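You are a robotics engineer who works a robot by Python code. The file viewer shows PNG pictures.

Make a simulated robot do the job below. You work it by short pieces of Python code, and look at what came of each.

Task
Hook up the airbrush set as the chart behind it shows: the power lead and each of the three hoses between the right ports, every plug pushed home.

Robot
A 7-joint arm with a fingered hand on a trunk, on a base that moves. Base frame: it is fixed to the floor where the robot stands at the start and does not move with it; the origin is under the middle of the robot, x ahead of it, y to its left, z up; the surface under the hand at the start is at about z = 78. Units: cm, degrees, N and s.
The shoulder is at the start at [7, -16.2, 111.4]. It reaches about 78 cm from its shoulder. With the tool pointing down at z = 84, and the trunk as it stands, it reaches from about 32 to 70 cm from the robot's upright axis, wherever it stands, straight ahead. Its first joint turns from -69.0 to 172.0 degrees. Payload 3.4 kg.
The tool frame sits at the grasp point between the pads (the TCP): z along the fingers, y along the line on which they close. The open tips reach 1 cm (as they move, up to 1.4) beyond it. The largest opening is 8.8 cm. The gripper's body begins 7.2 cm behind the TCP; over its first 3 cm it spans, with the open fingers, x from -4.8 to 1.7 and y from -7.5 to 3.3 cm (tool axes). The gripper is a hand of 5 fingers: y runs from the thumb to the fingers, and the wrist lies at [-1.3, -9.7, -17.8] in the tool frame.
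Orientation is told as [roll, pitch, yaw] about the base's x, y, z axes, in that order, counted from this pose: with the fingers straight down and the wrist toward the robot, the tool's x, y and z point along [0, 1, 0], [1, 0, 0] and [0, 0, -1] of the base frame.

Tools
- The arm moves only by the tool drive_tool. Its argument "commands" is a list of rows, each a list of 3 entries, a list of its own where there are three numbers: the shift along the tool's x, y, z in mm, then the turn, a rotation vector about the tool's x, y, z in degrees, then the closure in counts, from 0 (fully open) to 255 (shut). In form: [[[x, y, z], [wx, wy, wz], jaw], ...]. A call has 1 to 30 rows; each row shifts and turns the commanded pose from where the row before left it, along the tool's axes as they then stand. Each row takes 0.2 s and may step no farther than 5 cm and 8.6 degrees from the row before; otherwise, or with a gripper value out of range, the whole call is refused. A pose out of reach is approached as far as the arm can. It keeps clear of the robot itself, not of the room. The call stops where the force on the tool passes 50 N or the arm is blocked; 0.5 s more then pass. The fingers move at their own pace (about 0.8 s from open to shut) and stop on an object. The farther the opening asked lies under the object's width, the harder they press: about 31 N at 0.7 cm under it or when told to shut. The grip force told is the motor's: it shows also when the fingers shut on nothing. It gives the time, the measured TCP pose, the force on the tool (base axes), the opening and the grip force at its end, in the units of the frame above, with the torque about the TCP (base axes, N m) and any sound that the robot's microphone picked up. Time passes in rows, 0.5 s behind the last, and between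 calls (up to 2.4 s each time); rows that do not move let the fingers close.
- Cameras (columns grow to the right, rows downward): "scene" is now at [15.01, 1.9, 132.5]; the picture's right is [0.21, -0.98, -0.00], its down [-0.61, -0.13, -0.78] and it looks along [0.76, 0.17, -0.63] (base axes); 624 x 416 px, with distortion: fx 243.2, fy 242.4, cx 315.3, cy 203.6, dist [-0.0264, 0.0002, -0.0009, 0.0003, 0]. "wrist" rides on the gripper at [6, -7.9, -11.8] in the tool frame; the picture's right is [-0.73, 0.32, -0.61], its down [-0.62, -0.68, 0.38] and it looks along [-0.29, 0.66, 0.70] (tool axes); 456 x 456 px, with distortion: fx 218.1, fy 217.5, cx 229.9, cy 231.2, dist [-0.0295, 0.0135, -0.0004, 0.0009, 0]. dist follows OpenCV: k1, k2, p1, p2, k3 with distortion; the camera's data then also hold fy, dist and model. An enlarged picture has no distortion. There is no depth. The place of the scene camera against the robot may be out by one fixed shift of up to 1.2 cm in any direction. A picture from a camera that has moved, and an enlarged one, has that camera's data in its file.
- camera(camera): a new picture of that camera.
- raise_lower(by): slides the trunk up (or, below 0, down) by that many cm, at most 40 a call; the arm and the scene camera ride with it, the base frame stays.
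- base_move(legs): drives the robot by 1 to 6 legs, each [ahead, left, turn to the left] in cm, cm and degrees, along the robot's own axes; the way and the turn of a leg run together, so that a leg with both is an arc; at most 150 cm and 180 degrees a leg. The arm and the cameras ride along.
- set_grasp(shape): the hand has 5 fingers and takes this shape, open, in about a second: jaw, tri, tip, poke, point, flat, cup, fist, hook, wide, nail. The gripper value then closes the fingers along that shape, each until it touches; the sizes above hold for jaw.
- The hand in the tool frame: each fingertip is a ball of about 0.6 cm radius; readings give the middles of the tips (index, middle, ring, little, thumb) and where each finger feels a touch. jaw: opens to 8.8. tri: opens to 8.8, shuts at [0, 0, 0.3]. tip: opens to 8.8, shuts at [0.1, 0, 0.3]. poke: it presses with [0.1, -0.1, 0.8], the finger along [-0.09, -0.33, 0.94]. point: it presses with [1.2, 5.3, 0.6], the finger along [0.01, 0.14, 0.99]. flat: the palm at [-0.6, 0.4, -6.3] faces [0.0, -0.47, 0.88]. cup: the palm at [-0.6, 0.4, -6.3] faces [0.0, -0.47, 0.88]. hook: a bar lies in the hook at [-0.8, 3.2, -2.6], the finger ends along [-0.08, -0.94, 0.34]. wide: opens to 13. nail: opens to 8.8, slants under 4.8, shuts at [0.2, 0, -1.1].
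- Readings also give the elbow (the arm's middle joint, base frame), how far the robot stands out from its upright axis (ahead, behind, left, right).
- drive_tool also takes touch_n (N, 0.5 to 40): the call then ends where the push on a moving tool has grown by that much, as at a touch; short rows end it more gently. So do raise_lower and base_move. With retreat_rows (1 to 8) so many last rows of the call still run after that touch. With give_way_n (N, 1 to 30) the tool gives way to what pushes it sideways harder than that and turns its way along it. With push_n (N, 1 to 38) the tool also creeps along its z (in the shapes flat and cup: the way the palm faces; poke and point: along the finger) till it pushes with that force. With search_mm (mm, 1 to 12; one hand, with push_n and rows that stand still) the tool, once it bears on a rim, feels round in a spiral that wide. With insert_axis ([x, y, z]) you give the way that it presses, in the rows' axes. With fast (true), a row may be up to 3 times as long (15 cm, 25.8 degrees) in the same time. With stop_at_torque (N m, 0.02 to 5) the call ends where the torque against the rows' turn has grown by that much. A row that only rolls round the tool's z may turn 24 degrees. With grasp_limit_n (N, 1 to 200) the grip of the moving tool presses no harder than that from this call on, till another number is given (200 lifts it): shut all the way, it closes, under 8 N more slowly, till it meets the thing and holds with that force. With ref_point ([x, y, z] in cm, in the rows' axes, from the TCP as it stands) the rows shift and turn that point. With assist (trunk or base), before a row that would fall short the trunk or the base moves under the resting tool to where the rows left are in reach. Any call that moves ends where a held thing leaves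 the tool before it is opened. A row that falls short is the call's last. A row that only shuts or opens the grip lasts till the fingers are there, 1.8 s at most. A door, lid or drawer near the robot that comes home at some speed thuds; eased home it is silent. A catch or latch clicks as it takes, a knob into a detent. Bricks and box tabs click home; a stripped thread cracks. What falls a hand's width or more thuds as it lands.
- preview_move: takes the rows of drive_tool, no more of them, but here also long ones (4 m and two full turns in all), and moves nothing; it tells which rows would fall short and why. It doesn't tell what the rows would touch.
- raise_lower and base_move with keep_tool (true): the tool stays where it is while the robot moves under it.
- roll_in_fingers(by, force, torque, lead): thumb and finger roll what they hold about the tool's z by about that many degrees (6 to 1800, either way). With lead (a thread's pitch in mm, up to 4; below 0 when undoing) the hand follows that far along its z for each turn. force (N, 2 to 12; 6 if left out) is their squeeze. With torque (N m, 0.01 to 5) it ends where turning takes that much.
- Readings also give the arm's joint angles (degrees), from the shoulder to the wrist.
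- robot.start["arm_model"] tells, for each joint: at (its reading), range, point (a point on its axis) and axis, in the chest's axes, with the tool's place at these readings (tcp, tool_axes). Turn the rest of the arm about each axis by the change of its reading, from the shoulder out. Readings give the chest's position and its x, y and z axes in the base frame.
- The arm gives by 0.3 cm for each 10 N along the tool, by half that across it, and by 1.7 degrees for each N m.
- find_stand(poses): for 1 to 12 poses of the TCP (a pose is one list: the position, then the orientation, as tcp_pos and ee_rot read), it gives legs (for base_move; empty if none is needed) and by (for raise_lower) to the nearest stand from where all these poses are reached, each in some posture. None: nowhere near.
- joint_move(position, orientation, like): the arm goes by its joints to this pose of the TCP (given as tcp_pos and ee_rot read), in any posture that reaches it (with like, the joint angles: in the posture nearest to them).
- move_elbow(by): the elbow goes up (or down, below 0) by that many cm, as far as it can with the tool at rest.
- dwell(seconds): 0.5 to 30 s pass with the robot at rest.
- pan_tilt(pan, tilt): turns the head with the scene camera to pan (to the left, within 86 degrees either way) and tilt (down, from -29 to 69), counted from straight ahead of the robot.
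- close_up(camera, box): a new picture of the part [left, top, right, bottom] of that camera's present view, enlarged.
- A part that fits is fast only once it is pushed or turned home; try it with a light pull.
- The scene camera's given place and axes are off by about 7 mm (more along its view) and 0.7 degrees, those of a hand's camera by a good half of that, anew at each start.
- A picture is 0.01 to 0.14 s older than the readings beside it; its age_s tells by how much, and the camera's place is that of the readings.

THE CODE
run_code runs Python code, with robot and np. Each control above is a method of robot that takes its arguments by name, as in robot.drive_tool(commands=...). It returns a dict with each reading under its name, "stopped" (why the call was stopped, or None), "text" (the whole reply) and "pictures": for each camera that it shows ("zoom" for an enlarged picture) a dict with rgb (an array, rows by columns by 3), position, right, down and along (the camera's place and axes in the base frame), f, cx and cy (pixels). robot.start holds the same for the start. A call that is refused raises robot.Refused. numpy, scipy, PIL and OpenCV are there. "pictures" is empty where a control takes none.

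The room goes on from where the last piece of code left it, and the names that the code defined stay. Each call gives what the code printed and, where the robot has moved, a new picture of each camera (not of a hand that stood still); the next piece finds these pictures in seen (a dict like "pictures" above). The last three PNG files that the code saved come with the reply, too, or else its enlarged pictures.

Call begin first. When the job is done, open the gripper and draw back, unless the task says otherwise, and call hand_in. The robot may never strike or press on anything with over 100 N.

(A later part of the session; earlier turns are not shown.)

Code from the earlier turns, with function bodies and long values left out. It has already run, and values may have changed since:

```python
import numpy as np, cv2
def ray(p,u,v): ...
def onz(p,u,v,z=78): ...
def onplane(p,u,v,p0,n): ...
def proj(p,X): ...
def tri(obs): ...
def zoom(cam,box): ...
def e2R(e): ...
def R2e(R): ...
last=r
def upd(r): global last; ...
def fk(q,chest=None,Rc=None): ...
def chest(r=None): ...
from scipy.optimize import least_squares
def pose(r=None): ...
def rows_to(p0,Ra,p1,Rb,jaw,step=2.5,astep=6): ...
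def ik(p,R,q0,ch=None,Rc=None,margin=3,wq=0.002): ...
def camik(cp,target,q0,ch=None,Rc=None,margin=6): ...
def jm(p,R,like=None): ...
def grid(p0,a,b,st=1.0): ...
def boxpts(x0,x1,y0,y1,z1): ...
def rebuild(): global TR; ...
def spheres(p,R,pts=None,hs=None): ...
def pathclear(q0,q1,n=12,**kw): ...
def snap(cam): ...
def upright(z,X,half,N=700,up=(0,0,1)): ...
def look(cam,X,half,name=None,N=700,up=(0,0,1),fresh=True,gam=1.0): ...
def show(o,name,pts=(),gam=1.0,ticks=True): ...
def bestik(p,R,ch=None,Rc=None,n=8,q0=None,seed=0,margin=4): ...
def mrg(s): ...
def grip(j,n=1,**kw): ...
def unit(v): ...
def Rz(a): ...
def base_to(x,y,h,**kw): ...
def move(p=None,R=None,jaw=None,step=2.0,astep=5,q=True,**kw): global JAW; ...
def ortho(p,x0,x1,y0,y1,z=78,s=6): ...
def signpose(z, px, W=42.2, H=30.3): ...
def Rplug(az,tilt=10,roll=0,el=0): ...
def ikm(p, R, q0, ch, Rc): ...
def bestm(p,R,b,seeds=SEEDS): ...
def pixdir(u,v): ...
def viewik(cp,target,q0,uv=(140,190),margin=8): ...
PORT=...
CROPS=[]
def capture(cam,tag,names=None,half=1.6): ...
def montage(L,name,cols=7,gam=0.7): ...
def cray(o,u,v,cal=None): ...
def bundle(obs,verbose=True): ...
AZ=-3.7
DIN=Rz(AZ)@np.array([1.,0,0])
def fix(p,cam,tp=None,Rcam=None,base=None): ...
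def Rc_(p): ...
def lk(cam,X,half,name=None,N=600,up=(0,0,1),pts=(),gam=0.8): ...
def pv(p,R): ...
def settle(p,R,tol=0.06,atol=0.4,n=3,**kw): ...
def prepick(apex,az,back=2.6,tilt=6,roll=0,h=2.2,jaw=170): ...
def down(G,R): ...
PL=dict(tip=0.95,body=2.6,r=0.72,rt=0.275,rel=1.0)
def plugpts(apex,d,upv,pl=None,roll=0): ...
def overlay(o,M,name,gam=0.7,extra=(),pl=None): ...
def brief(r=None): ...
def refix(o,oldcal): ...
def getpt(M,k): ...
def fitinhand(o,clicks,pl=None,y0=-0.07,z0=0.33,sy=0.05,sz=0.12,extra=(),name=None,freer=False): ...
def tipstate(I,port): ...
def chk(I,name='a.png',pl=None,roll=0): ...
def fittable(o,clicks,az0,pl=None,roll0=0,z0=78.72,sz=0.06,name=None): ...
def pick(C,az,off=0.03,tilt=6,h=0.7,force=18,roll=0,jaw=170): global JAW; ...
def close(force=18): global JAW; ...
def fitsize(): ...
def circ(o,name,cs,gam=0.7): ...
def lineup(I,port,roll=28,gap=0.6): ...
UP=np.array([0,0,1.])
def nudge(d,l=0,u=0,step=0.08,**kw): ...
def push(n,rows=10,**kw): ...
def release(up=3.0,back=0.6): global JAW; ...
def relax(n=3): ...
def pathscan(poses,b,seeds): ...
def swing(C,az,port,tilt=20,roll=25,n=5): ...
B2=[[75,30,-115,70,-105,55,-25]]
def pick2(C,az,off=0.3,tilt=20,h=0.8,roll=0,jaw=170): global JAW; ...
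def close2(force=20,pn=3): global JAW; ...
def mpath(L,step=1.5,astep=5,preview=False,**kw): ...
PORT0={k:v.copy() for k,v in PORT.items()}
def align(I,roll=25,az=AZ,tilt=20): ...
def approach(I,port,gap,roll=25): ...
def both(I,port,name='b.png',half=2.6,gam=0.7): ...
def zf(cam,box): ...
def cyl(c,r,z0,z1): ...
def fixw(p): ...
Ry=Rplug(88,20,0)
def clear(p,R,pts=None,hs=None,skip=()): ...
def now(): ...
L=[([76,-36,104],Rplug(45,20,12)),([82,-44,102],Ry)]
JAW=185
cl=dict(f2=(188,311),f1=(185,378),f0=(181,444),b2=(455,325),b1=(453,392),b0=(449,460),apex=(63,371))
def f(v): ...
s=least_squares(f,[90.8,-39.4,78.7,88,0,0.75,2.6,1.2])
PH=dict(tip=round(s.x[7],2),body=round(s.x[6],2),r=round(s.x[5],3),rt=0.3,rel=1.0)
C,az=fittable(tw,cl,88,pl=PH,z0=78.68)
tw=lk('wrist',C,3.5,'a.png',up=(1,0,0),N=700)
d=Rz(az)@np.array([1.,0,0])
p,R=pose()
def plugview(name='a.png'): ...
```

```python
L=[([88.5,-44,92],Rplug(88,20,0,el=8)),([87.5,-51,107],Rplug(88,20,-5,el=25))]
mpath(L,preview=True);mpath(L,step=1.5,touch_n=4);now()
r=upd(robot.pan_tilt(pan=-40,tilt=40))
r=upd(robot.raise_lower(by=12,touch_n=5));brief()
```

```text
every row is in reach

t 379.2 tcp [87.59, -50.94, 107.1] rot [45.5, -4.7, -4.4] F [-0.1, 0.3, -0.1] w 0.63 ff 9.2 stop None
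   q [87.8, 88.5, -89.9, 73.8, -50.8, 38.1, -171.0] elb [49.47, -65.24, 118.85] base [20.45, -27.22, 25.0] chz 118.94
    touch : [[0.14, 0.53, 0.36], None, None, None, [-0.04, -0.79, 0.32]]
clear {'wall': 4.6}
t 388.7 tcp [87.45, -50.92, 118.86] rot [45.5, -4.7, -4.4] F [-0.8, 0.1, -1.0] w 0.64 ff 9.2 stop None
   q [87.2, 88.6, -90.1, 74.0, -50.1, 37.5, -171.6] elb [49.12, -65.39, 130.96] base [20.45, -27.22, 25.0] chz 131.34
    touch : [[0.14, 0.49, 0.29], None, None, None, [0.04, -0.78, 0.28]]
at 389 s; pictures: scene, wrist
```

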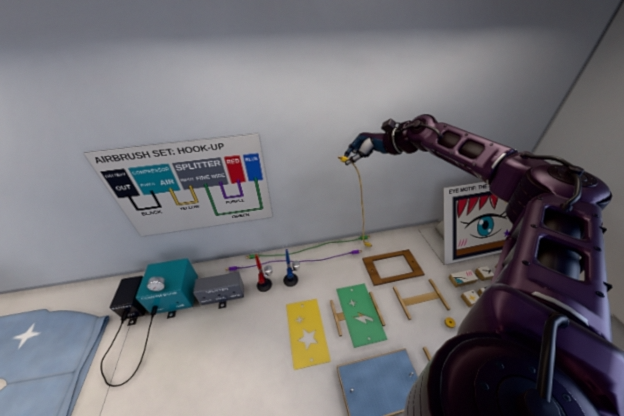

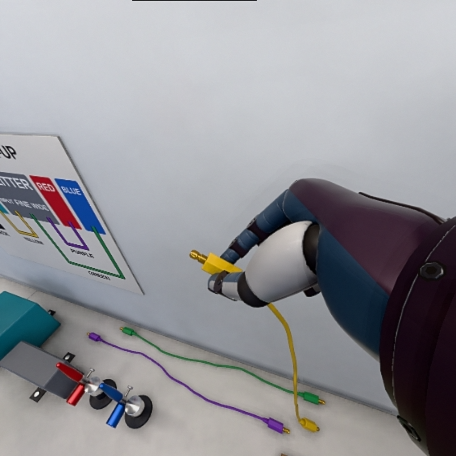

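```python
r=upd(robot.raise_lower(by=10,touch_n=5));brief()
upd(robot.dwell(seconds=1.5))
sz=lk('scene',[87,-55,100],28,'a.png',N=700)
```

```text
t 398.8 tcp [87.5, -50.94, 128.98] rot [45.5, -4.7, -4.4] F [0.1, 0.3, -0.7] w 0.35 ff 9.4 stop None
   q [87.0, 88.5, -89.4, 73.9, -50.6, 37.8, -171.2] elb [49.55, -65.19, 140.93] base [20.45, -27.22, 25.0] chz 141.08
    touch : [[0.08, 0.49, 0.35], None, None, None, [0.08, -0.86, 0.29]]
at 402 s; pictures: scene, wrist, a.png
```

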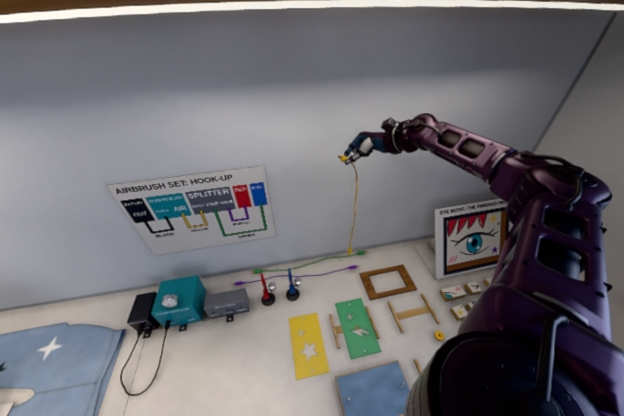

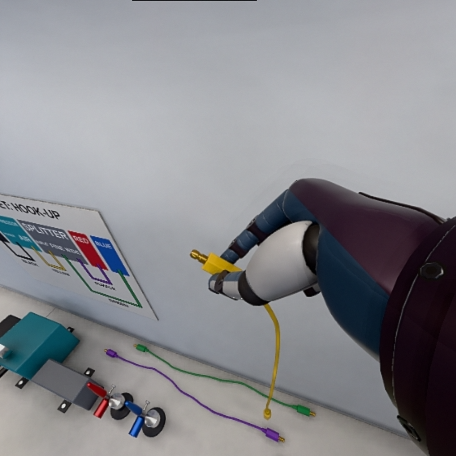

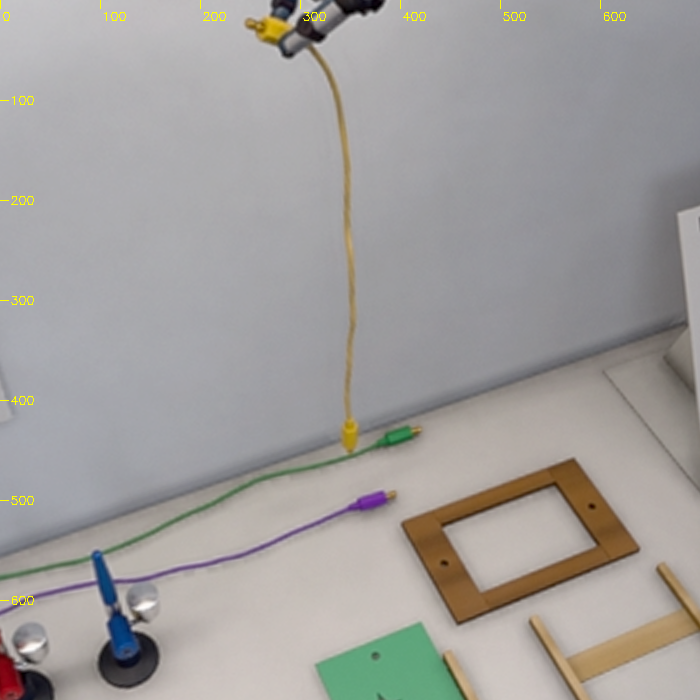

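```python
L=[([75,-48,129],Rplug(70,20,-5,el=20))]
mpath(L,preview=True);mpath(L,step=1.0,touch_n=4);now()
def base_d(dx,dy,dh=0,**kw):
    bx,by,bh=last['robot x, y, heading'];base_to(bx+dx,by+dy,bh+dh,**kw)
base_d(-14,0);upd(robot.dwell(seconds=1))
base_d(-3,30);upd(robot.dwell(seconds=2))
r=upd(robot.pan_tilt(pan=-35,tilt=50))
```

```text
every row is in reach

t 408.0 tcp [75.11, -48.02, 129.01] rot [40.3, -4.6, -21.6] F [0.0, -0.6, 0.0] w 0.36 ff 8.3 stop None
   q [82.1, 111.0, -84.8, 124.7, -120.0, 36.9, -90.7] elb [38.24, -69.1, 142.39] base [20.45, -27.22, 25.0] chz 140.99
    touch : [[0.12, 0.62, 0.47], None, None, None, [0.14, -0.75, 0.25]]
clear {}
t 410.4 tcp [61.08, -47.88, 128.93] rot [39.9, -4.9, -21.4] F [0.2, -0.5, -1.0] w 0.52 ff 9.3 stop None
   q [82.2, 111.0, -84.7, 124.9, -120.7, 37.3, -90.4] elb [24.43, -69.59, 142.34] base [6.18, -27.0, 25.1] chz 141.07
    touch : [[0.42, 0.34, 0.35], None, None, None, [0.0, -0.8, 0.28]]
t 415.0 tcp [58.21, -17.6, 128.93] rot [39.9, -4.9, -21.3] F [0.5, 0.6, -1.0] w 0.51 ff 9.2 stop None
   q [82.1, 110.9, -84.7, 124.9, -120.7, 37.3, -90.4] elb [21.88, -39.04, 142.59] base [3.11, 3.16, 25.1] chz 141.09
    touch : [[0.55, 0.46, 0.32], None, None, None, [0.4, -0.81, 0.25]]
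at 419 s; pictures: scene, wrist
```

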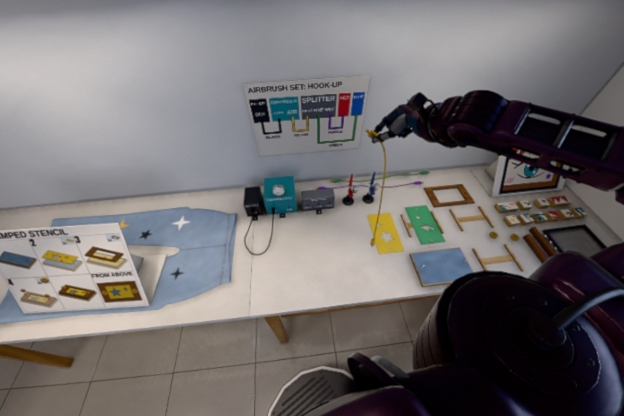

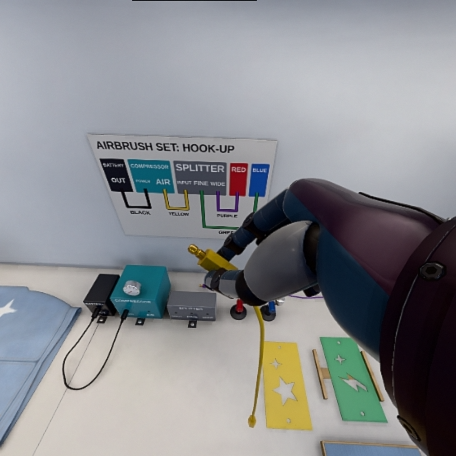

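```python
L=[([58,-14,124],Rplug(70,20,-5,el=20)),([58.5,-9,119.5],Rplug(65,20,-3,el=15)),([60,-4,113],Rplug(60,20,0,el=10))]
mpath(L,preview=True);mpath(L,step=0.9,touch_n=4)
r=upd(robot.raise_lower(by=-10,touch_n=5));brief()
hw=plugview('a.png')
```

```text
every row is in reach

t 432.3 tcp [60.12, -4.09, 113.09] rot [29.9, -0.3, -30.2] F [0.2, 0.2, 0.8] w 0.51 ff 9.1 stop None
   q [84.1, 74.5, -111.3, 122.8, -157.8, 63.9, -40.9] elb [38.6, -30.37, 138.17] base [3.11, 3.16, 25.1] chz 140.47
    touch : [[0.56, 0.51, 0.34], None, None, None, [0.36, -0.86, 0.29]]
t 439.5 tcp [60.11, -4.0, 103.13] rot [29.9, -0.3, -30.2] F [0.2, -0.4, -0.1] w 0.35 ff 9.3 stop None
   q [84.7, 74.5, -112.0, 122.8, -157.7, 63.8, -40.7] elb [38.41, -30.28, 128.19] base [3.11, 3.16, 25.1] chz 130.37
    touch : [[0.27, 0.48, 0.41], None, None, None, [0.18, -0.82, 0.23]]
at 441 s; pictures: scene, wrist, a.png
```

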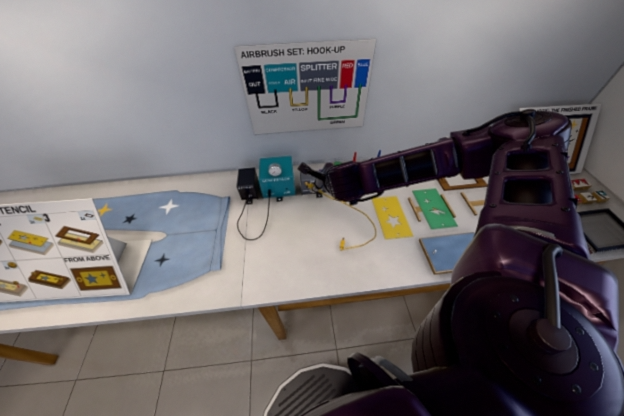

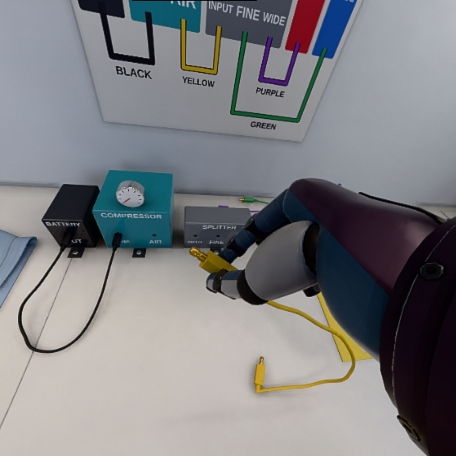

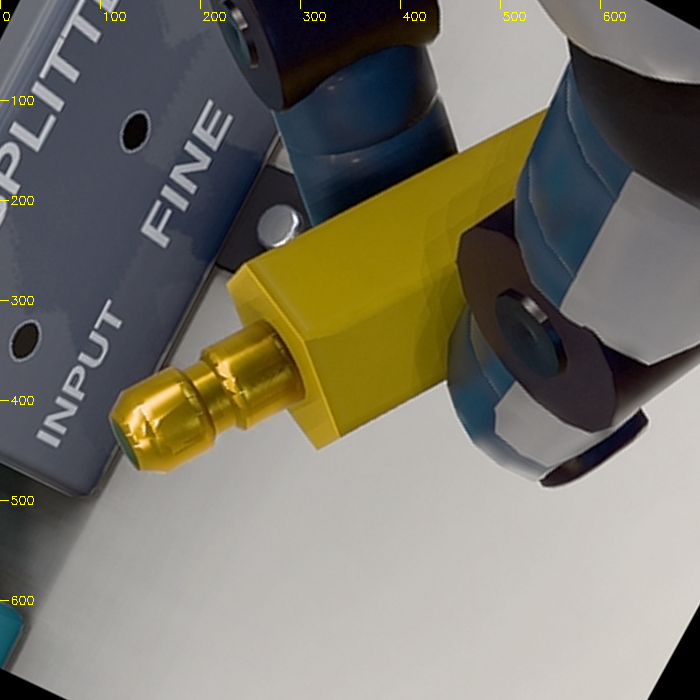

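```python
L=[([62,-4,93],Rplug(20,15,5))]
mpath(L,preview=True);mpath(L,step=1.2,touch_n=4)
base_to(18.5,3,25,keep_tool=True)
L=[([66,-5,82],Rplug(-10,2,0))]
mpath(L,preview=True)
print(bestm([66,-5,79],Rplug(-10,2,0),(*last['robot x, y, heading'],last['chest position'][2]),B2),bestm([66,-5,79],Rplug(-10,20,0),(*last['robot x, y, heading'],last['chest position'][2]),B2))
```

```text
every row is in reach

t 445.8 tcp [61.8, -4.07, 93.05] rot [15.0, 5.4, -69.6] F [-0.3, 0.8, -0.4] w 0.39 ff 8.7 stop None
   q [83.7, 46.6, -122.8, 93.7, -127.0, 76.4, -15.5] elb [45.91, -17.62, 126.61] base [3.11, 3.16, 25.1] chz 130.7
    touch : [[0.28, 0.47, 0.41], None, None, None, [0.3, -0.8, 0.29]]
t 449.6 tcp [61.57, -4.26, 92.96] rot [14.6, 5.3, -70.1] F [0.1, -0.3, 0.2] w 0.42 ff 8.8 stop None
   q [93.8, 38.1, -146.1, 126.1, -128.8, 81.5, 23.0] elb [62.08, -14.19, 129.91] base [18.38, 2.6, 25.3] chz 130.42
    touch : [[0.11, 0.47, 0.38], None, None, None, [0.1, -0.74, 0.26]]
every row is in reach

[(6, array([  66.,   28., -128.,   70., -101.,   75.,    0.]))] [(3, array([  65.,   27., -131.,   78., -117.,   78.,   26.]))]
at 450 s; pictures: scene, wrist
```

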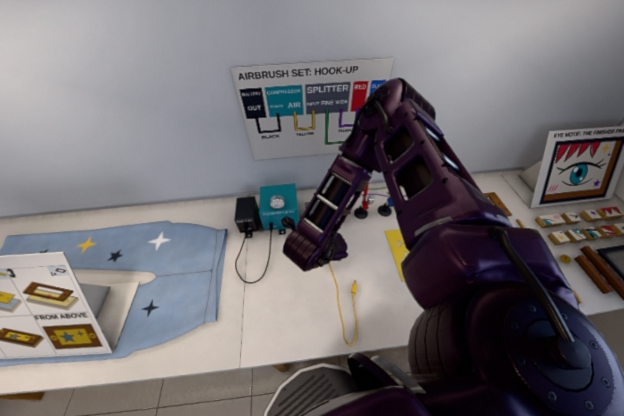

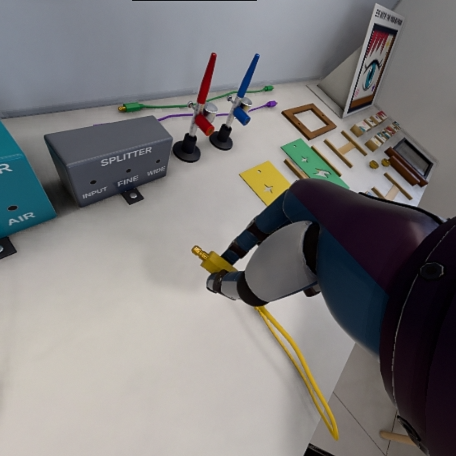

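```python
def stn(cz=None): return (*last['robot x, y, heading'],cz or last['chest position'][2])
for P in ([69,-2,79],[66,-3,79]):
  for az_ in (20,-10,-35,-60):
    print(P,az_,[bestm(P,Rplug(az_,t,0),stn(cz),B2)[:1] and bestm(P,Rplug(az_,t,0),stn(cz),B2)[0][0] for cz in (130,136) for t in (0,20)])
for cz in (126,130,134,137): print(cz,[bestm(PORT[n]-DIN*1.5,Rplug(AZ,20,22),stn(cz),B2) for n in ('AIR','INPUT')])
```

```text
[69, -2, 79] 20 [7, 5, 12, 12]
[69, -2, 79] -10 [5, 3, 8, 8]
[69, -2, 79] -35 [0, 1, [], []]
[69, -2, 79] -60 [[], [], [], []]
[66, -3, 79] 20 [5, 2, 10, 9]
[66, -3, 79] -10 [6, 3, 9, 6]
[66, -3, 79] -35 [4, 2, 3, 4]
[66, -3, 79] -60 [2, 0, [], []]
126 [[(18, array([  76.,   31., -121.,   70., -112.,   63.,    4.]))], [(20, array([  75.,   44., -119.,   79., -119.,   61.,    3.]))]]
130 [[(21, array([  69.,   28., -118.,   61., -114.,   60.,    1.]))], [(24, array([  68.,   40., -117.,   71., -120.,   57.,    1.]))]]
134 [[(26, array([  62.,   23., -116.,   48., -114.,   55.,   -3.]))], [(28, array([  62.,   36., -115.,   60., -120.,   53.,   -1.]))]]
137 [[(30, array([  57.,   17., -113.,   33., -111.,   51.,  -11.]))], [(32, array([  57.,   31., -113.,   50., -119.,   49.,   -5.]))]]
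at 450 s; pictures: none, as the robot has not moved
```

```python
r=upd(robot.raise_lower(by=3.5));
L=[([68,-2.5,81],Rplug(12,2,0))]
mpath(L,step=1.2,touch_n=4)
def putdown(R):
    global JAW
    p,_=pose();move([p[0],p[1],78.6],R,step=0.12,touch_n=2.5,q=False)
    r=grip(215);r=grip(175);JAW=175
    p,R=pose();move(p+[0,0,1.2],R,step=0.5,q=False)
putdown(Rplug(12,2,0))
p,R=pose();move(p+[-0.5,0,1],Rplug(12,20,0),step=1,astep=4);upd(robot.dwell(seconds=0.5))
tw=lk('wrist',[68,-2.5,78.7],3.5,'a.png',up=-pose()[1][:,2],N=700)
```

```text
t 458.4 tcp [68.25, -2.6, 81.06] rot [2.1, 0.0, -78.1] F [-0.2, -0.2, -0.4] w 0.54 ff 9.2 stop None
   q [67.9, 22.6, -136.3, 68.6, -108.5, 68.2, -9.0] elb [59.53, -6.78, 121.23] base [18.37, 2.6, 25.3] chz 133.97
    touch : [[0.07, 0.45, 0.35], None, None, None, [0.04, -0.94, 0.19]]
   err [-0.09  0.01  0.49] 0.1 stopped in row 18: the force on the tool changed by as much as was asked; the commanded pose now lies on the row's line, as far along as the tool got
t 467.9 tcp [67.68, -2.64, 81.13] rot [20.1, -0.2, -78.2] F [-0.1, 1.2, 0.4] w 2.62 ff 0.0 stop None
   q [65.2, 24.5, -136.5, 79.6, -130.4, 73.5, 18.7] elb [59.23, -8.12, 119.93] base [18.37, 2.6, 25.3] chz 133.97
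   err [ 0.08  0.02 -0.19] 0.3 None
at 468 s; pictures: scene, wrist, a.png
```

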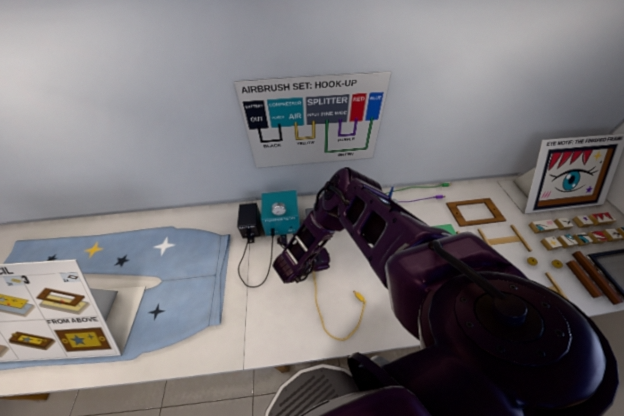

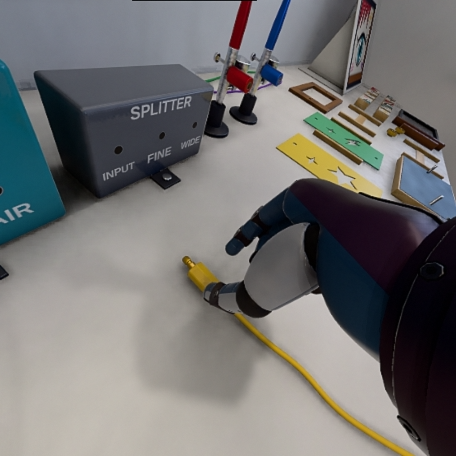

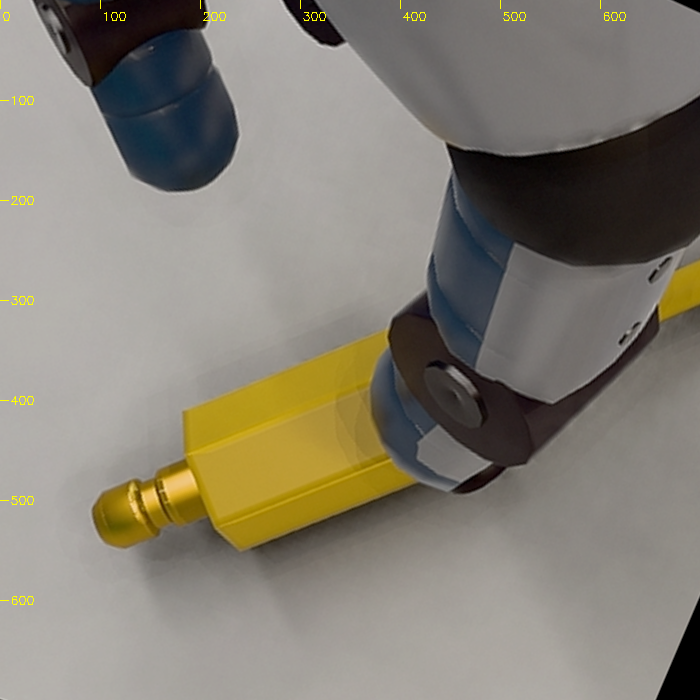

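```python
C,az=fittable(tw,dict(f2=(183,410),f1=(188,456),f0=(218,528),f5=(243,551),apex=(94,524)),-10,pl=PH,roll0=30,z0=78.7,name='a.png')
G,R=pick2(C,az,off=0.3,jaw=175,h=1.0)
tw=lk('wrist',C,3.0,'b.png',up=-R[:,2],N=700)
```

```text
centre [68.54 -1.78 78.71] az,el,roll [-10.05   1.43  27.63] res 0.9
   err [0.13 0.   0.37] 0.0 stopped in row 16: the force on the tool changed by as much as was asked; the commanded pose now lies on the row's line, as far along as the tool got
down err (along,left,up) [0.03 0.03 0.02] [0.18, -0.06, 0.45] [[-0.49, 2.09, 0.97], None, None, None, None]
at 475 s; pictures: scene, wrist, a.png, b.png
```

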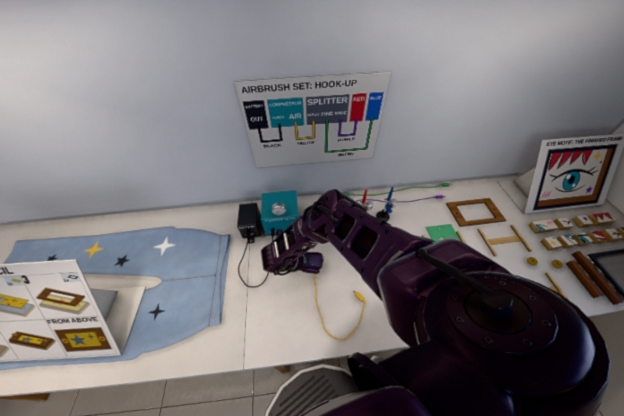

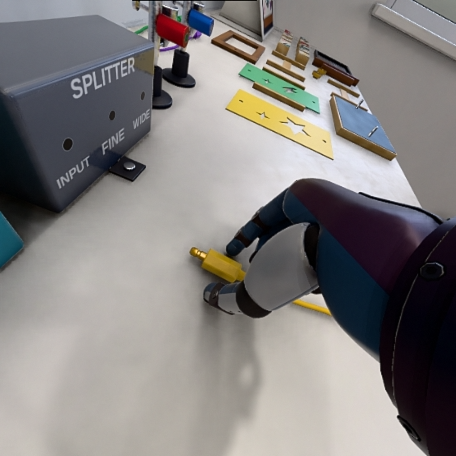

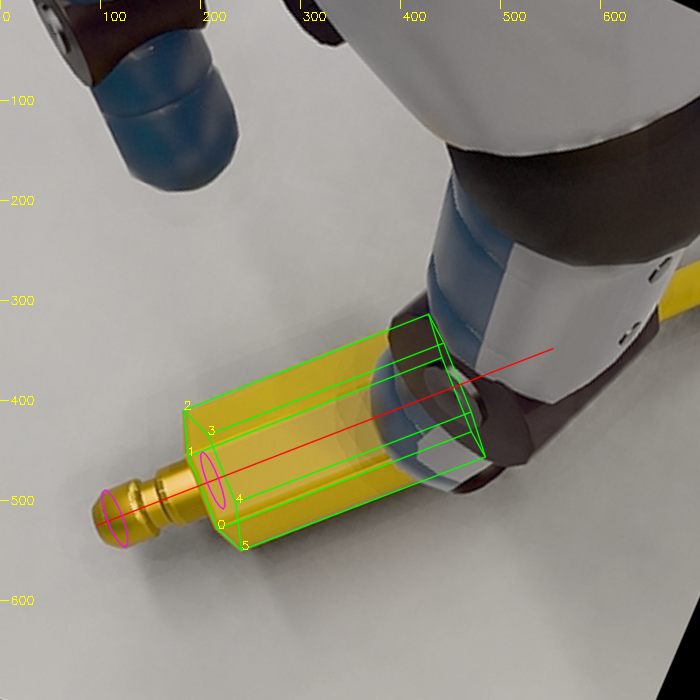

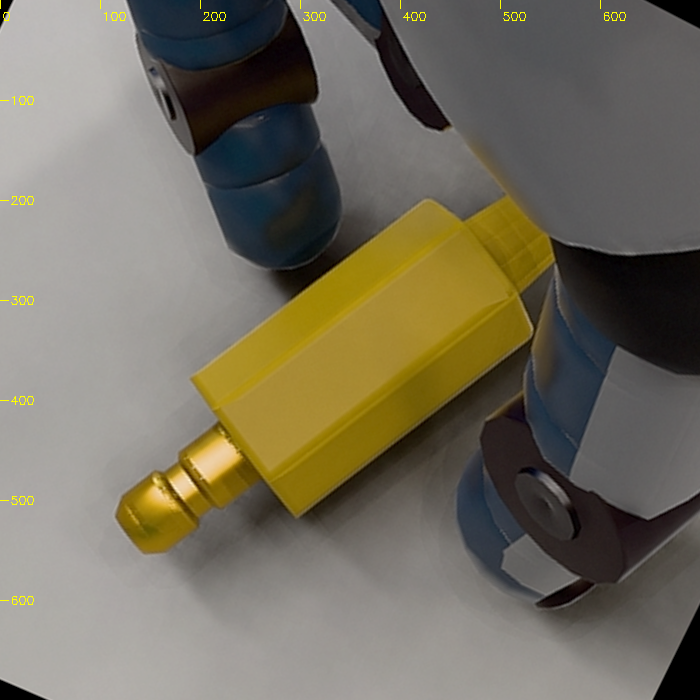

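```python
PORT['POWER']=PORT0['POWER'].copy()
n1=len(CROPS);capture('wrist','w8',['INPUT','FINE','WIDE'])
close2()
p,R=pose();move(p+[0,0,3],R,step=0.5,q=False)
mpath([(PORT['AIR']-DIN*8,Rplug(AZ,20,22))],step=1,astep=3,touch_n=5)
upd(robot.dwell(seconds=0.7))
hw=plugview('a.png')
capture('wrist','w9',['AIR','INPUT']);montage(CROPS[n1:],'b.png',cols=5)
```

```text
[68.19, -1.9, 79.01] 0.82 6.4 [-0.04, 0.06, 2.94] [[-0.04, 0.89, 0.46], None, None, None, [0.02, -0.62, 0.55]]
[68.22, -1.68, 79.01] 0.98 4.7 [0.33, 0.24, 4.11] [[-0.04, 1.24, 0.33], [-0.71, -0.24, -4.41], [-2.1, -0.44, -5.06], [-2.94, -0.62, -5.57], [0.11, -1.17, 0.23]] [[0.02, 0.77, 0.54], None, None, None, [0.04, -0.66, 0.45]]
   err [-0.08 -0.23 -1.66] 0.2 stopped in row 5: the held thing left the tool; the commanded pose is now the measured one
t 484.7 tcp [72.32, 4.24, 82.75] rot [20.3, 21.7, -93.5] F [0.1, 0.1, -1.1] w 0.01 ff 20.4 stop None
   q [66.0, 27.3, -122.6, 71.8, -122.2, 60.2, 17.7] elb [59.67, -8.96, 120.64] base [18.37, 2.6, 25.3] chz 133.9
at 489 s; pictures: scene, wrist, a.png, b.png
```

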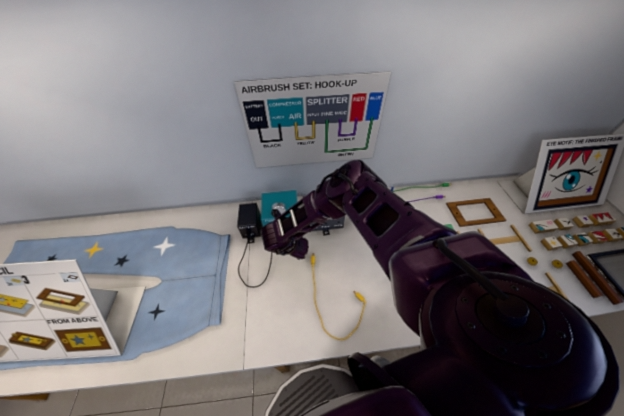

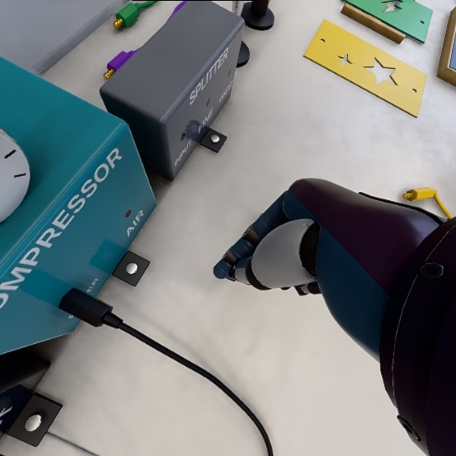

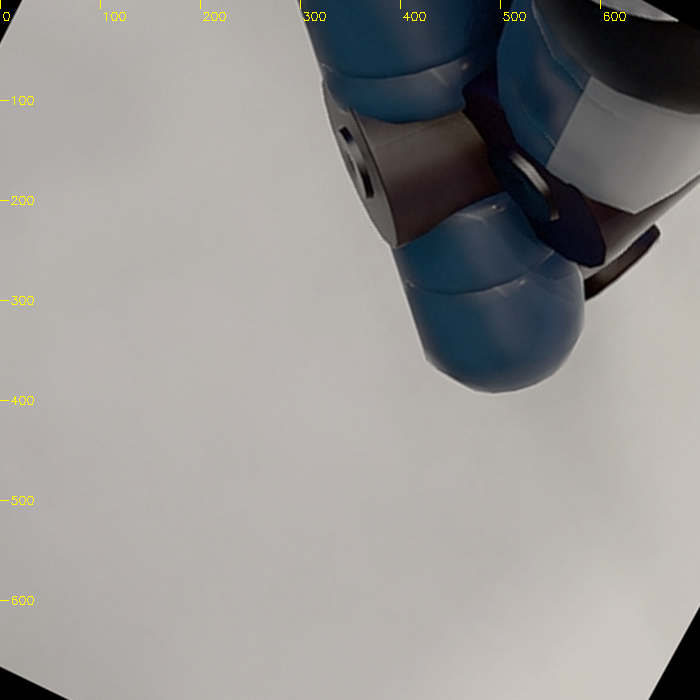

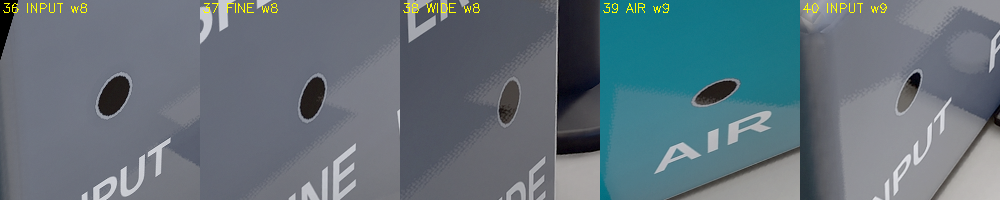

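```python
r=grip(180);JAW=180
mpath([([68.3,-3.8,83],Rplug(-5,20,0))],step=1.5,touch_n=4);upd(robot.dwell(seconds=0.5))
tw=lk('wrist',[68.5,-2,78.7],3.5,'a.png',up=-pose()[1][:,2],N=700)
```

```text
t 496.5 tcp [68.53, -3.85, 82.89] rot [19.7, 0.3, -95.0] F [-0.4, 0.8, -0.1] w 2.79 ff 0.1 stop None
   q [65.4, 27.1, -129.0, 76.0, -119.8, 77.9, 19.4] elb [59.34, -9.23, 120.4] base [18.37, 2.6, 25.3] chz 133.9
at 497 s; pictures: scene, wrist, a.png
```

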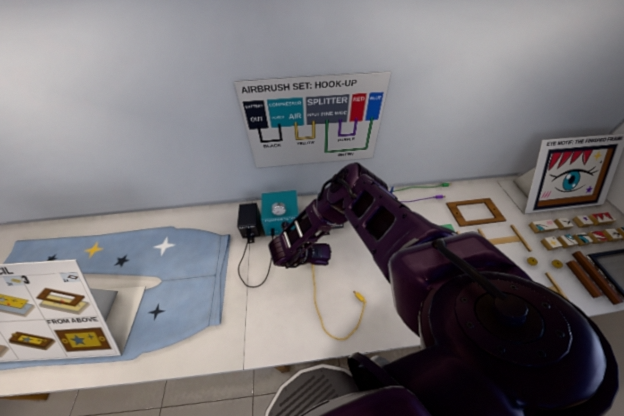

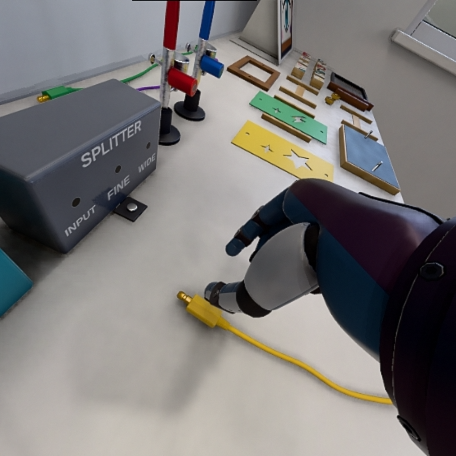

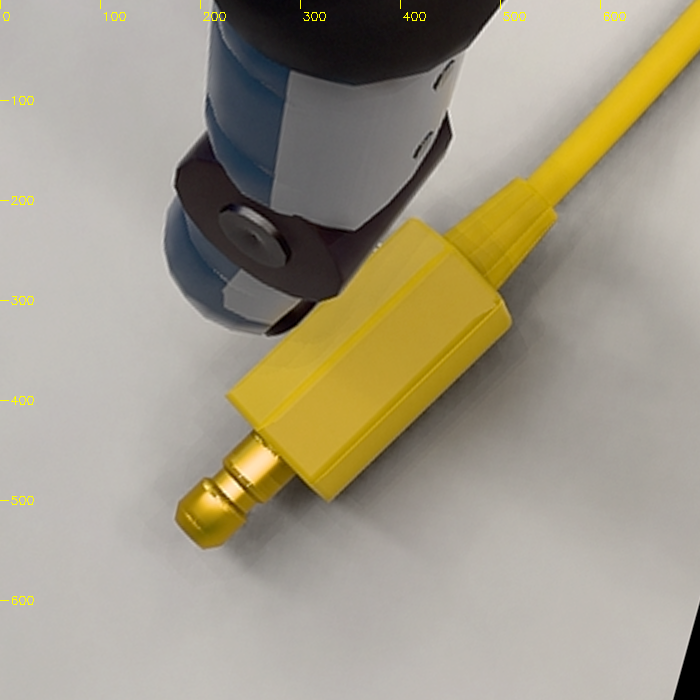

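```python
C,az=fittable(tw,dict(f2=(226,397),f1=(258,431),f0=(309,479),f5=(329,501),b2=(411,218),b1=(450,245),b5=(512,317),apex=(187,536)),-10,pl=PH,roll0=30,z0=78.66)
G,R=pick2(C,az,off=0.25,jaw=188,h=1.5)
def close2(force=20,pn=7):
    global JAW
    r=grip(JAW,n=5,push_n=pn);print(r['tcp_pos'],r.get('mean force'))
    r=grip(255,n=3,grasp_limit_n=12,push_n=pn);JAW=255
    print(r['tcp_pos'],r['grip_width'],r['finger_force'],r.get('mean force'),r.get('touch'))
    r=grip(255,n=4,grasp_limit_n=force,push_n=pn-2)
    print(r['tcp_pos'],r['grip_width'],r['finger_force'],r.get('mean force'),r['fingertips'],r.get('touch'))
    return r['finger_force']>14
ok=close2()
if ok:
    p,R=pose();move(p+[0,0,2.5],R,step=0.4,q=False);upd(robot.dwell(seconds=0.6));print(last['grip_width'],last['finger_force'],last.get('touch'))
hw=plugview('a.png')
```

```text
centre [68.45 -1.81 78.6 ] az,el,roll [-11.61  -0.04  29.89] res 2.3
   err [-0.13 -0.06  0.6 ] 0.1 stopped in row 23: the force on the tool changed by as much as was asked; the commanded pose now lies on the row's line, as far along as the tool got
down err (along,left,up) [-0.1  -0.04  0.05] [-0.11, 0.14, 0.25] [None, None, None, None, [-0.54, -1.96, 0.91]]
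[68.02, -2.01, 79.02] [-0.86, -0.19, 4.69]
[67.95, -1.92, 79.18] 0.36 8.5 [-0.88, 2.42, 8.58] [[0.01, 0.52, 0.54], None, None, None, [-0.38, -1.59, 0.9]]
[67.98, -1.9, 79.06] 0.96 4.9 [-0.08, 2.57, 5.8] [[0.04, 0.78, 0.26], [-0.66, -0.33, -4.45], [-2.09, -0.54, -5.09], [-3.0, -0.61, -5.64], [0.07, -1.46, 0.25]] [[0.08, 0.5, 0.48], None, None, None, [-0.01, -1.12, 0.53]]
at 508 s; pictures: scene, wrist, a.png
```

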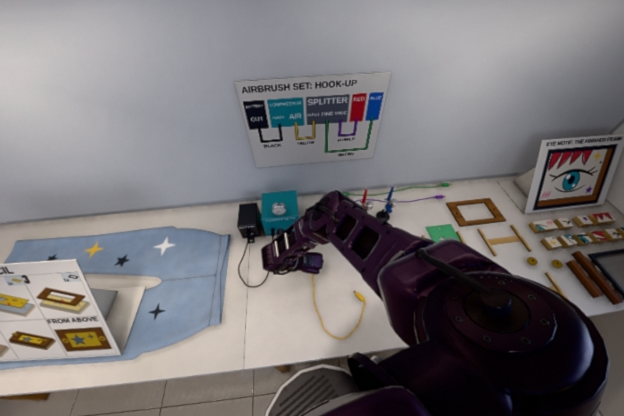

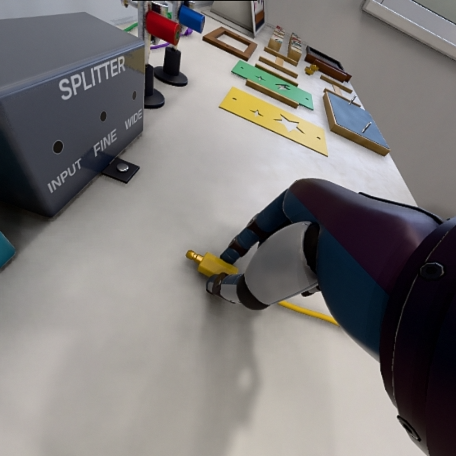

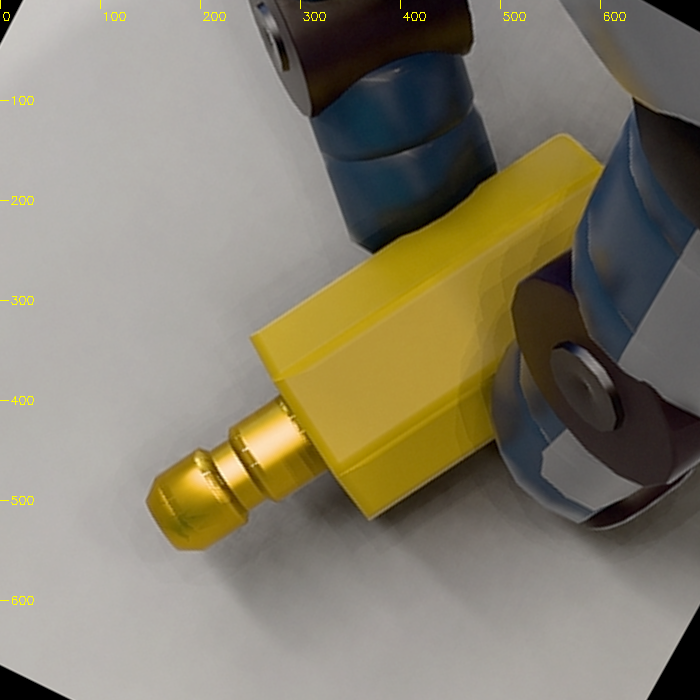

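```python
r=grip(215);r=grip(175);JAW=175
p,R=pose();move(p+[0,0,2.5],R,step=0.6,q=False)
r=upd(robot.set_grasp(shape='nail'));r=grip(175);print(r['grip_width'],r['fingertips'])
upd(robot.dwell(seconds=0.5))
tw=lk('wrist',C,3.5,'a.png',up=-pose()[1][:,2],N=700)
lk('scene',pose()[0],5,'b.png');
```

```text
2.77 [[0.09, 1.96, -1.17], [-0.67, -0.27, -4.01], [-2.12, -0.64, -4.64], [-3.12, -0.69, -5.15], [0.08, -2.02, -1.1]]
at 516 s; pictures: scene, wrist, a.png, b.png
```

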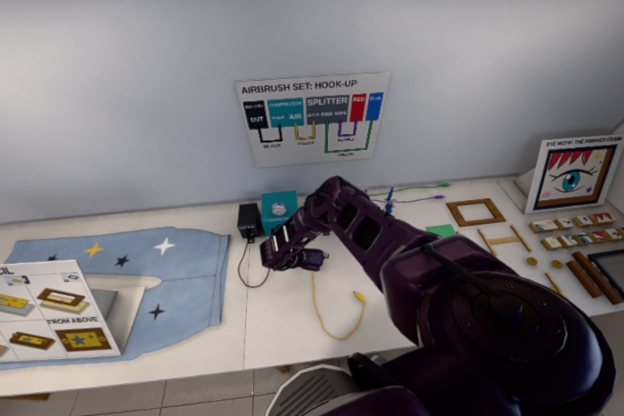

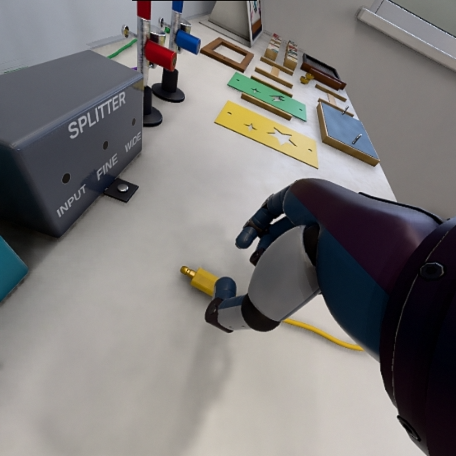

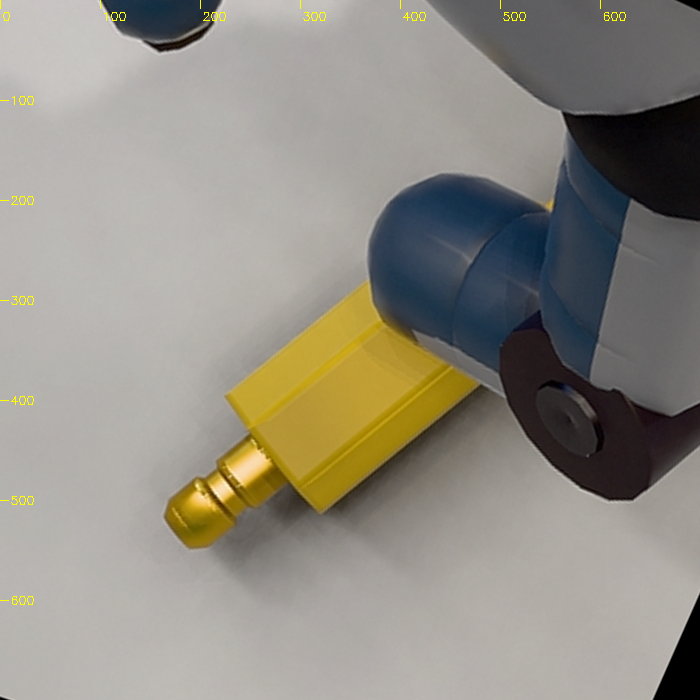

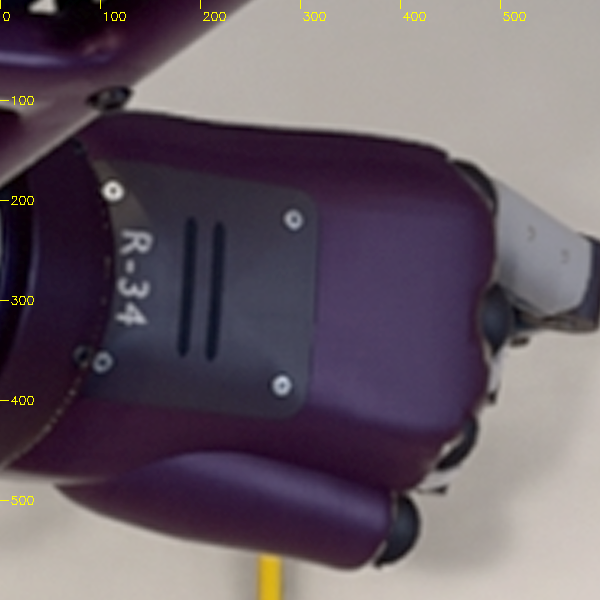

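```python
C,az=fittable(tw,dict(f2=(225,396),f1=(249,429),f0=(299,486),f5=(324,514),apex=(174,537)),-10,pl=PH,roll0=30,z0=78.64)
def pickn(C,az,off=0.25,tilt=15,jaw=175):
    global JAW
    d=Rz(az)@np.array([1.,0,0]);R=Rplug(az,tilt,0);G=np.array(C,float)-d*off-R@np.array([0.1,-0.2,-1.1])
    move(G+[0,0,1.6],R,jaw=jaw,step=0.6,astep=3,q=False,touch_n=4);upd(robot.dwell(seconds=0.5))
    p,_=pose();e=G+[0,0,1.6]-p
    r=move(p+e*[0.6,0.6,0]+[0,0,-2.2],R,step=0.1,q=False,touch_n=2.5)
    r=upd(robot.dwell(seconds=0.5));p,_=pose();print('down',p,'err (along,left,up)',Rz(-az)@(p-G),r['mean force'],r.get('touch'))
    return G,R
G,R=pickn(C,az)
tw=lk('wrist',C,3.0,'a.png',up=-R[:,2],N=700)
```

```text
centre [68.48 -1.42 78.64] az,el,roll [-12.93   0.46  31.52] res 0.8
   err [0.1 0.1 0.6] 0.3 stopped in row 20: the force on the tool changed by as much as was asked; the commanded pose now lies on the row's line, as far along as the tool got
down [68.41 -1.5  77.63] err (along,left,up) [0.01 0.11 0.08] [-0.1, 0.16, 0.1] [None, None, None, None, [-0.18, -1.56, -0.45]]
at 523 s; pictures: scene, wrist, a.png
```

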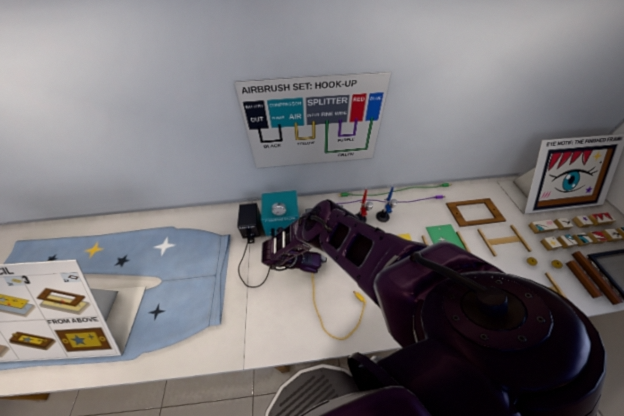

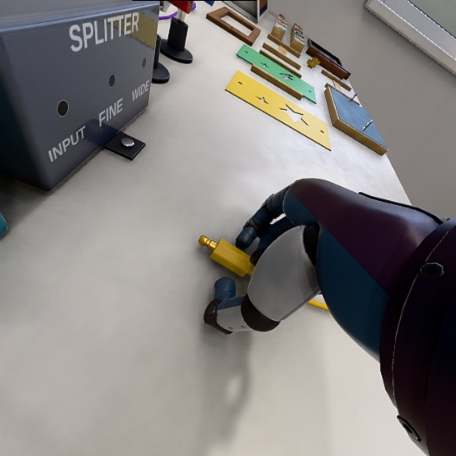

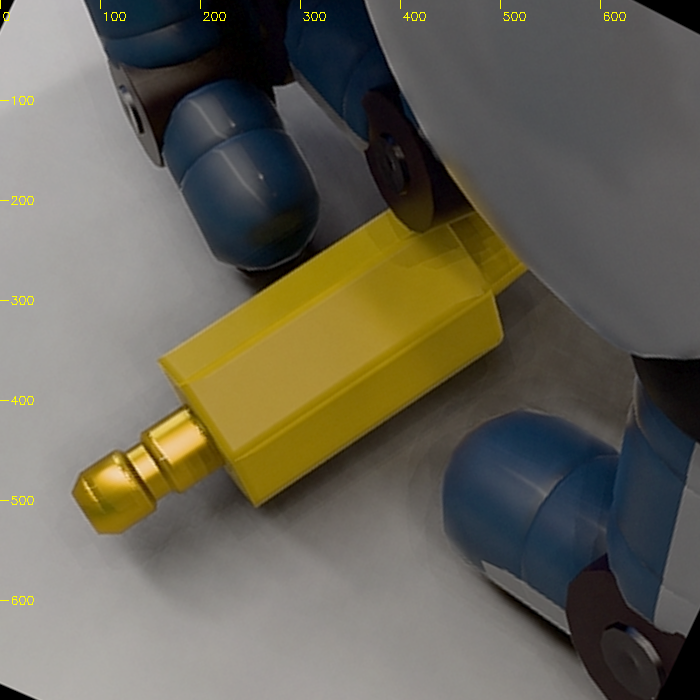

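```python
def closen(force=18,pn=3):
    global JAW
    r=grip(JAW,n=3,push_n=pn)
    r=grip(255,n=3,grasp_limit_n=6,push_n=pn);JAW=255
    print(r['tcp_pos'],r['grip_width'],r['finger_force'],r.get('mean force'),r.get('touch'))
    r=grip(255,n=4,grasp_limit_n=force)
    print(r['tcp_pos'],r['grip_width'],r['finger_force'],r.get('mean force'),r['fingertips'],r.get('touch'))
    return r['finger_force']>12
ok=closen()
def plugviewn(name='a.png'):
    p,R=pose();return lk('wrist',p+R@np.array([1.1,-0.3,-0.8]),2.4,name,up=-R[:,2],N=700)
hw=plugviewn('a.png')
if ok:
    p,R=pose();move(p+[0,0,2.5],R,step=0.4,q=False);upd(robot.dwell(seconds=0.6));print(last['grip_width'],last['finger_force'],last.get('touch'))
    hw=plugviewn('b.png')
```

```text
[68.46, -1.62, 77.46] 1.35 6.3 [0.14, 0.47, 2.99] [[0.14, 0.86, -0.98], None, None, None, [0.12, -1.18, -0.88]]
[68.46, -1.57, 77.44] 0.84 14.5 [0.24, 0.5, 1.88] [[0.34, 0.73, -1.07], [-0.68, -0.16, -4.92], [-2.04, -0.48, -5.46], [-3.02, -0.6, -5.85], [0.22, -1.37, -1.18]] [[0.28, 0.4, -1.22], None, None, None, [0.2, -0.89, -1.11]]
0.79 7.7 [[0.33, 0.47, -1.08], None, None, None, [0.16, -0.97, -1.12]]
at 528 s; pictures: scene, wrist, a.png, b.png
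```

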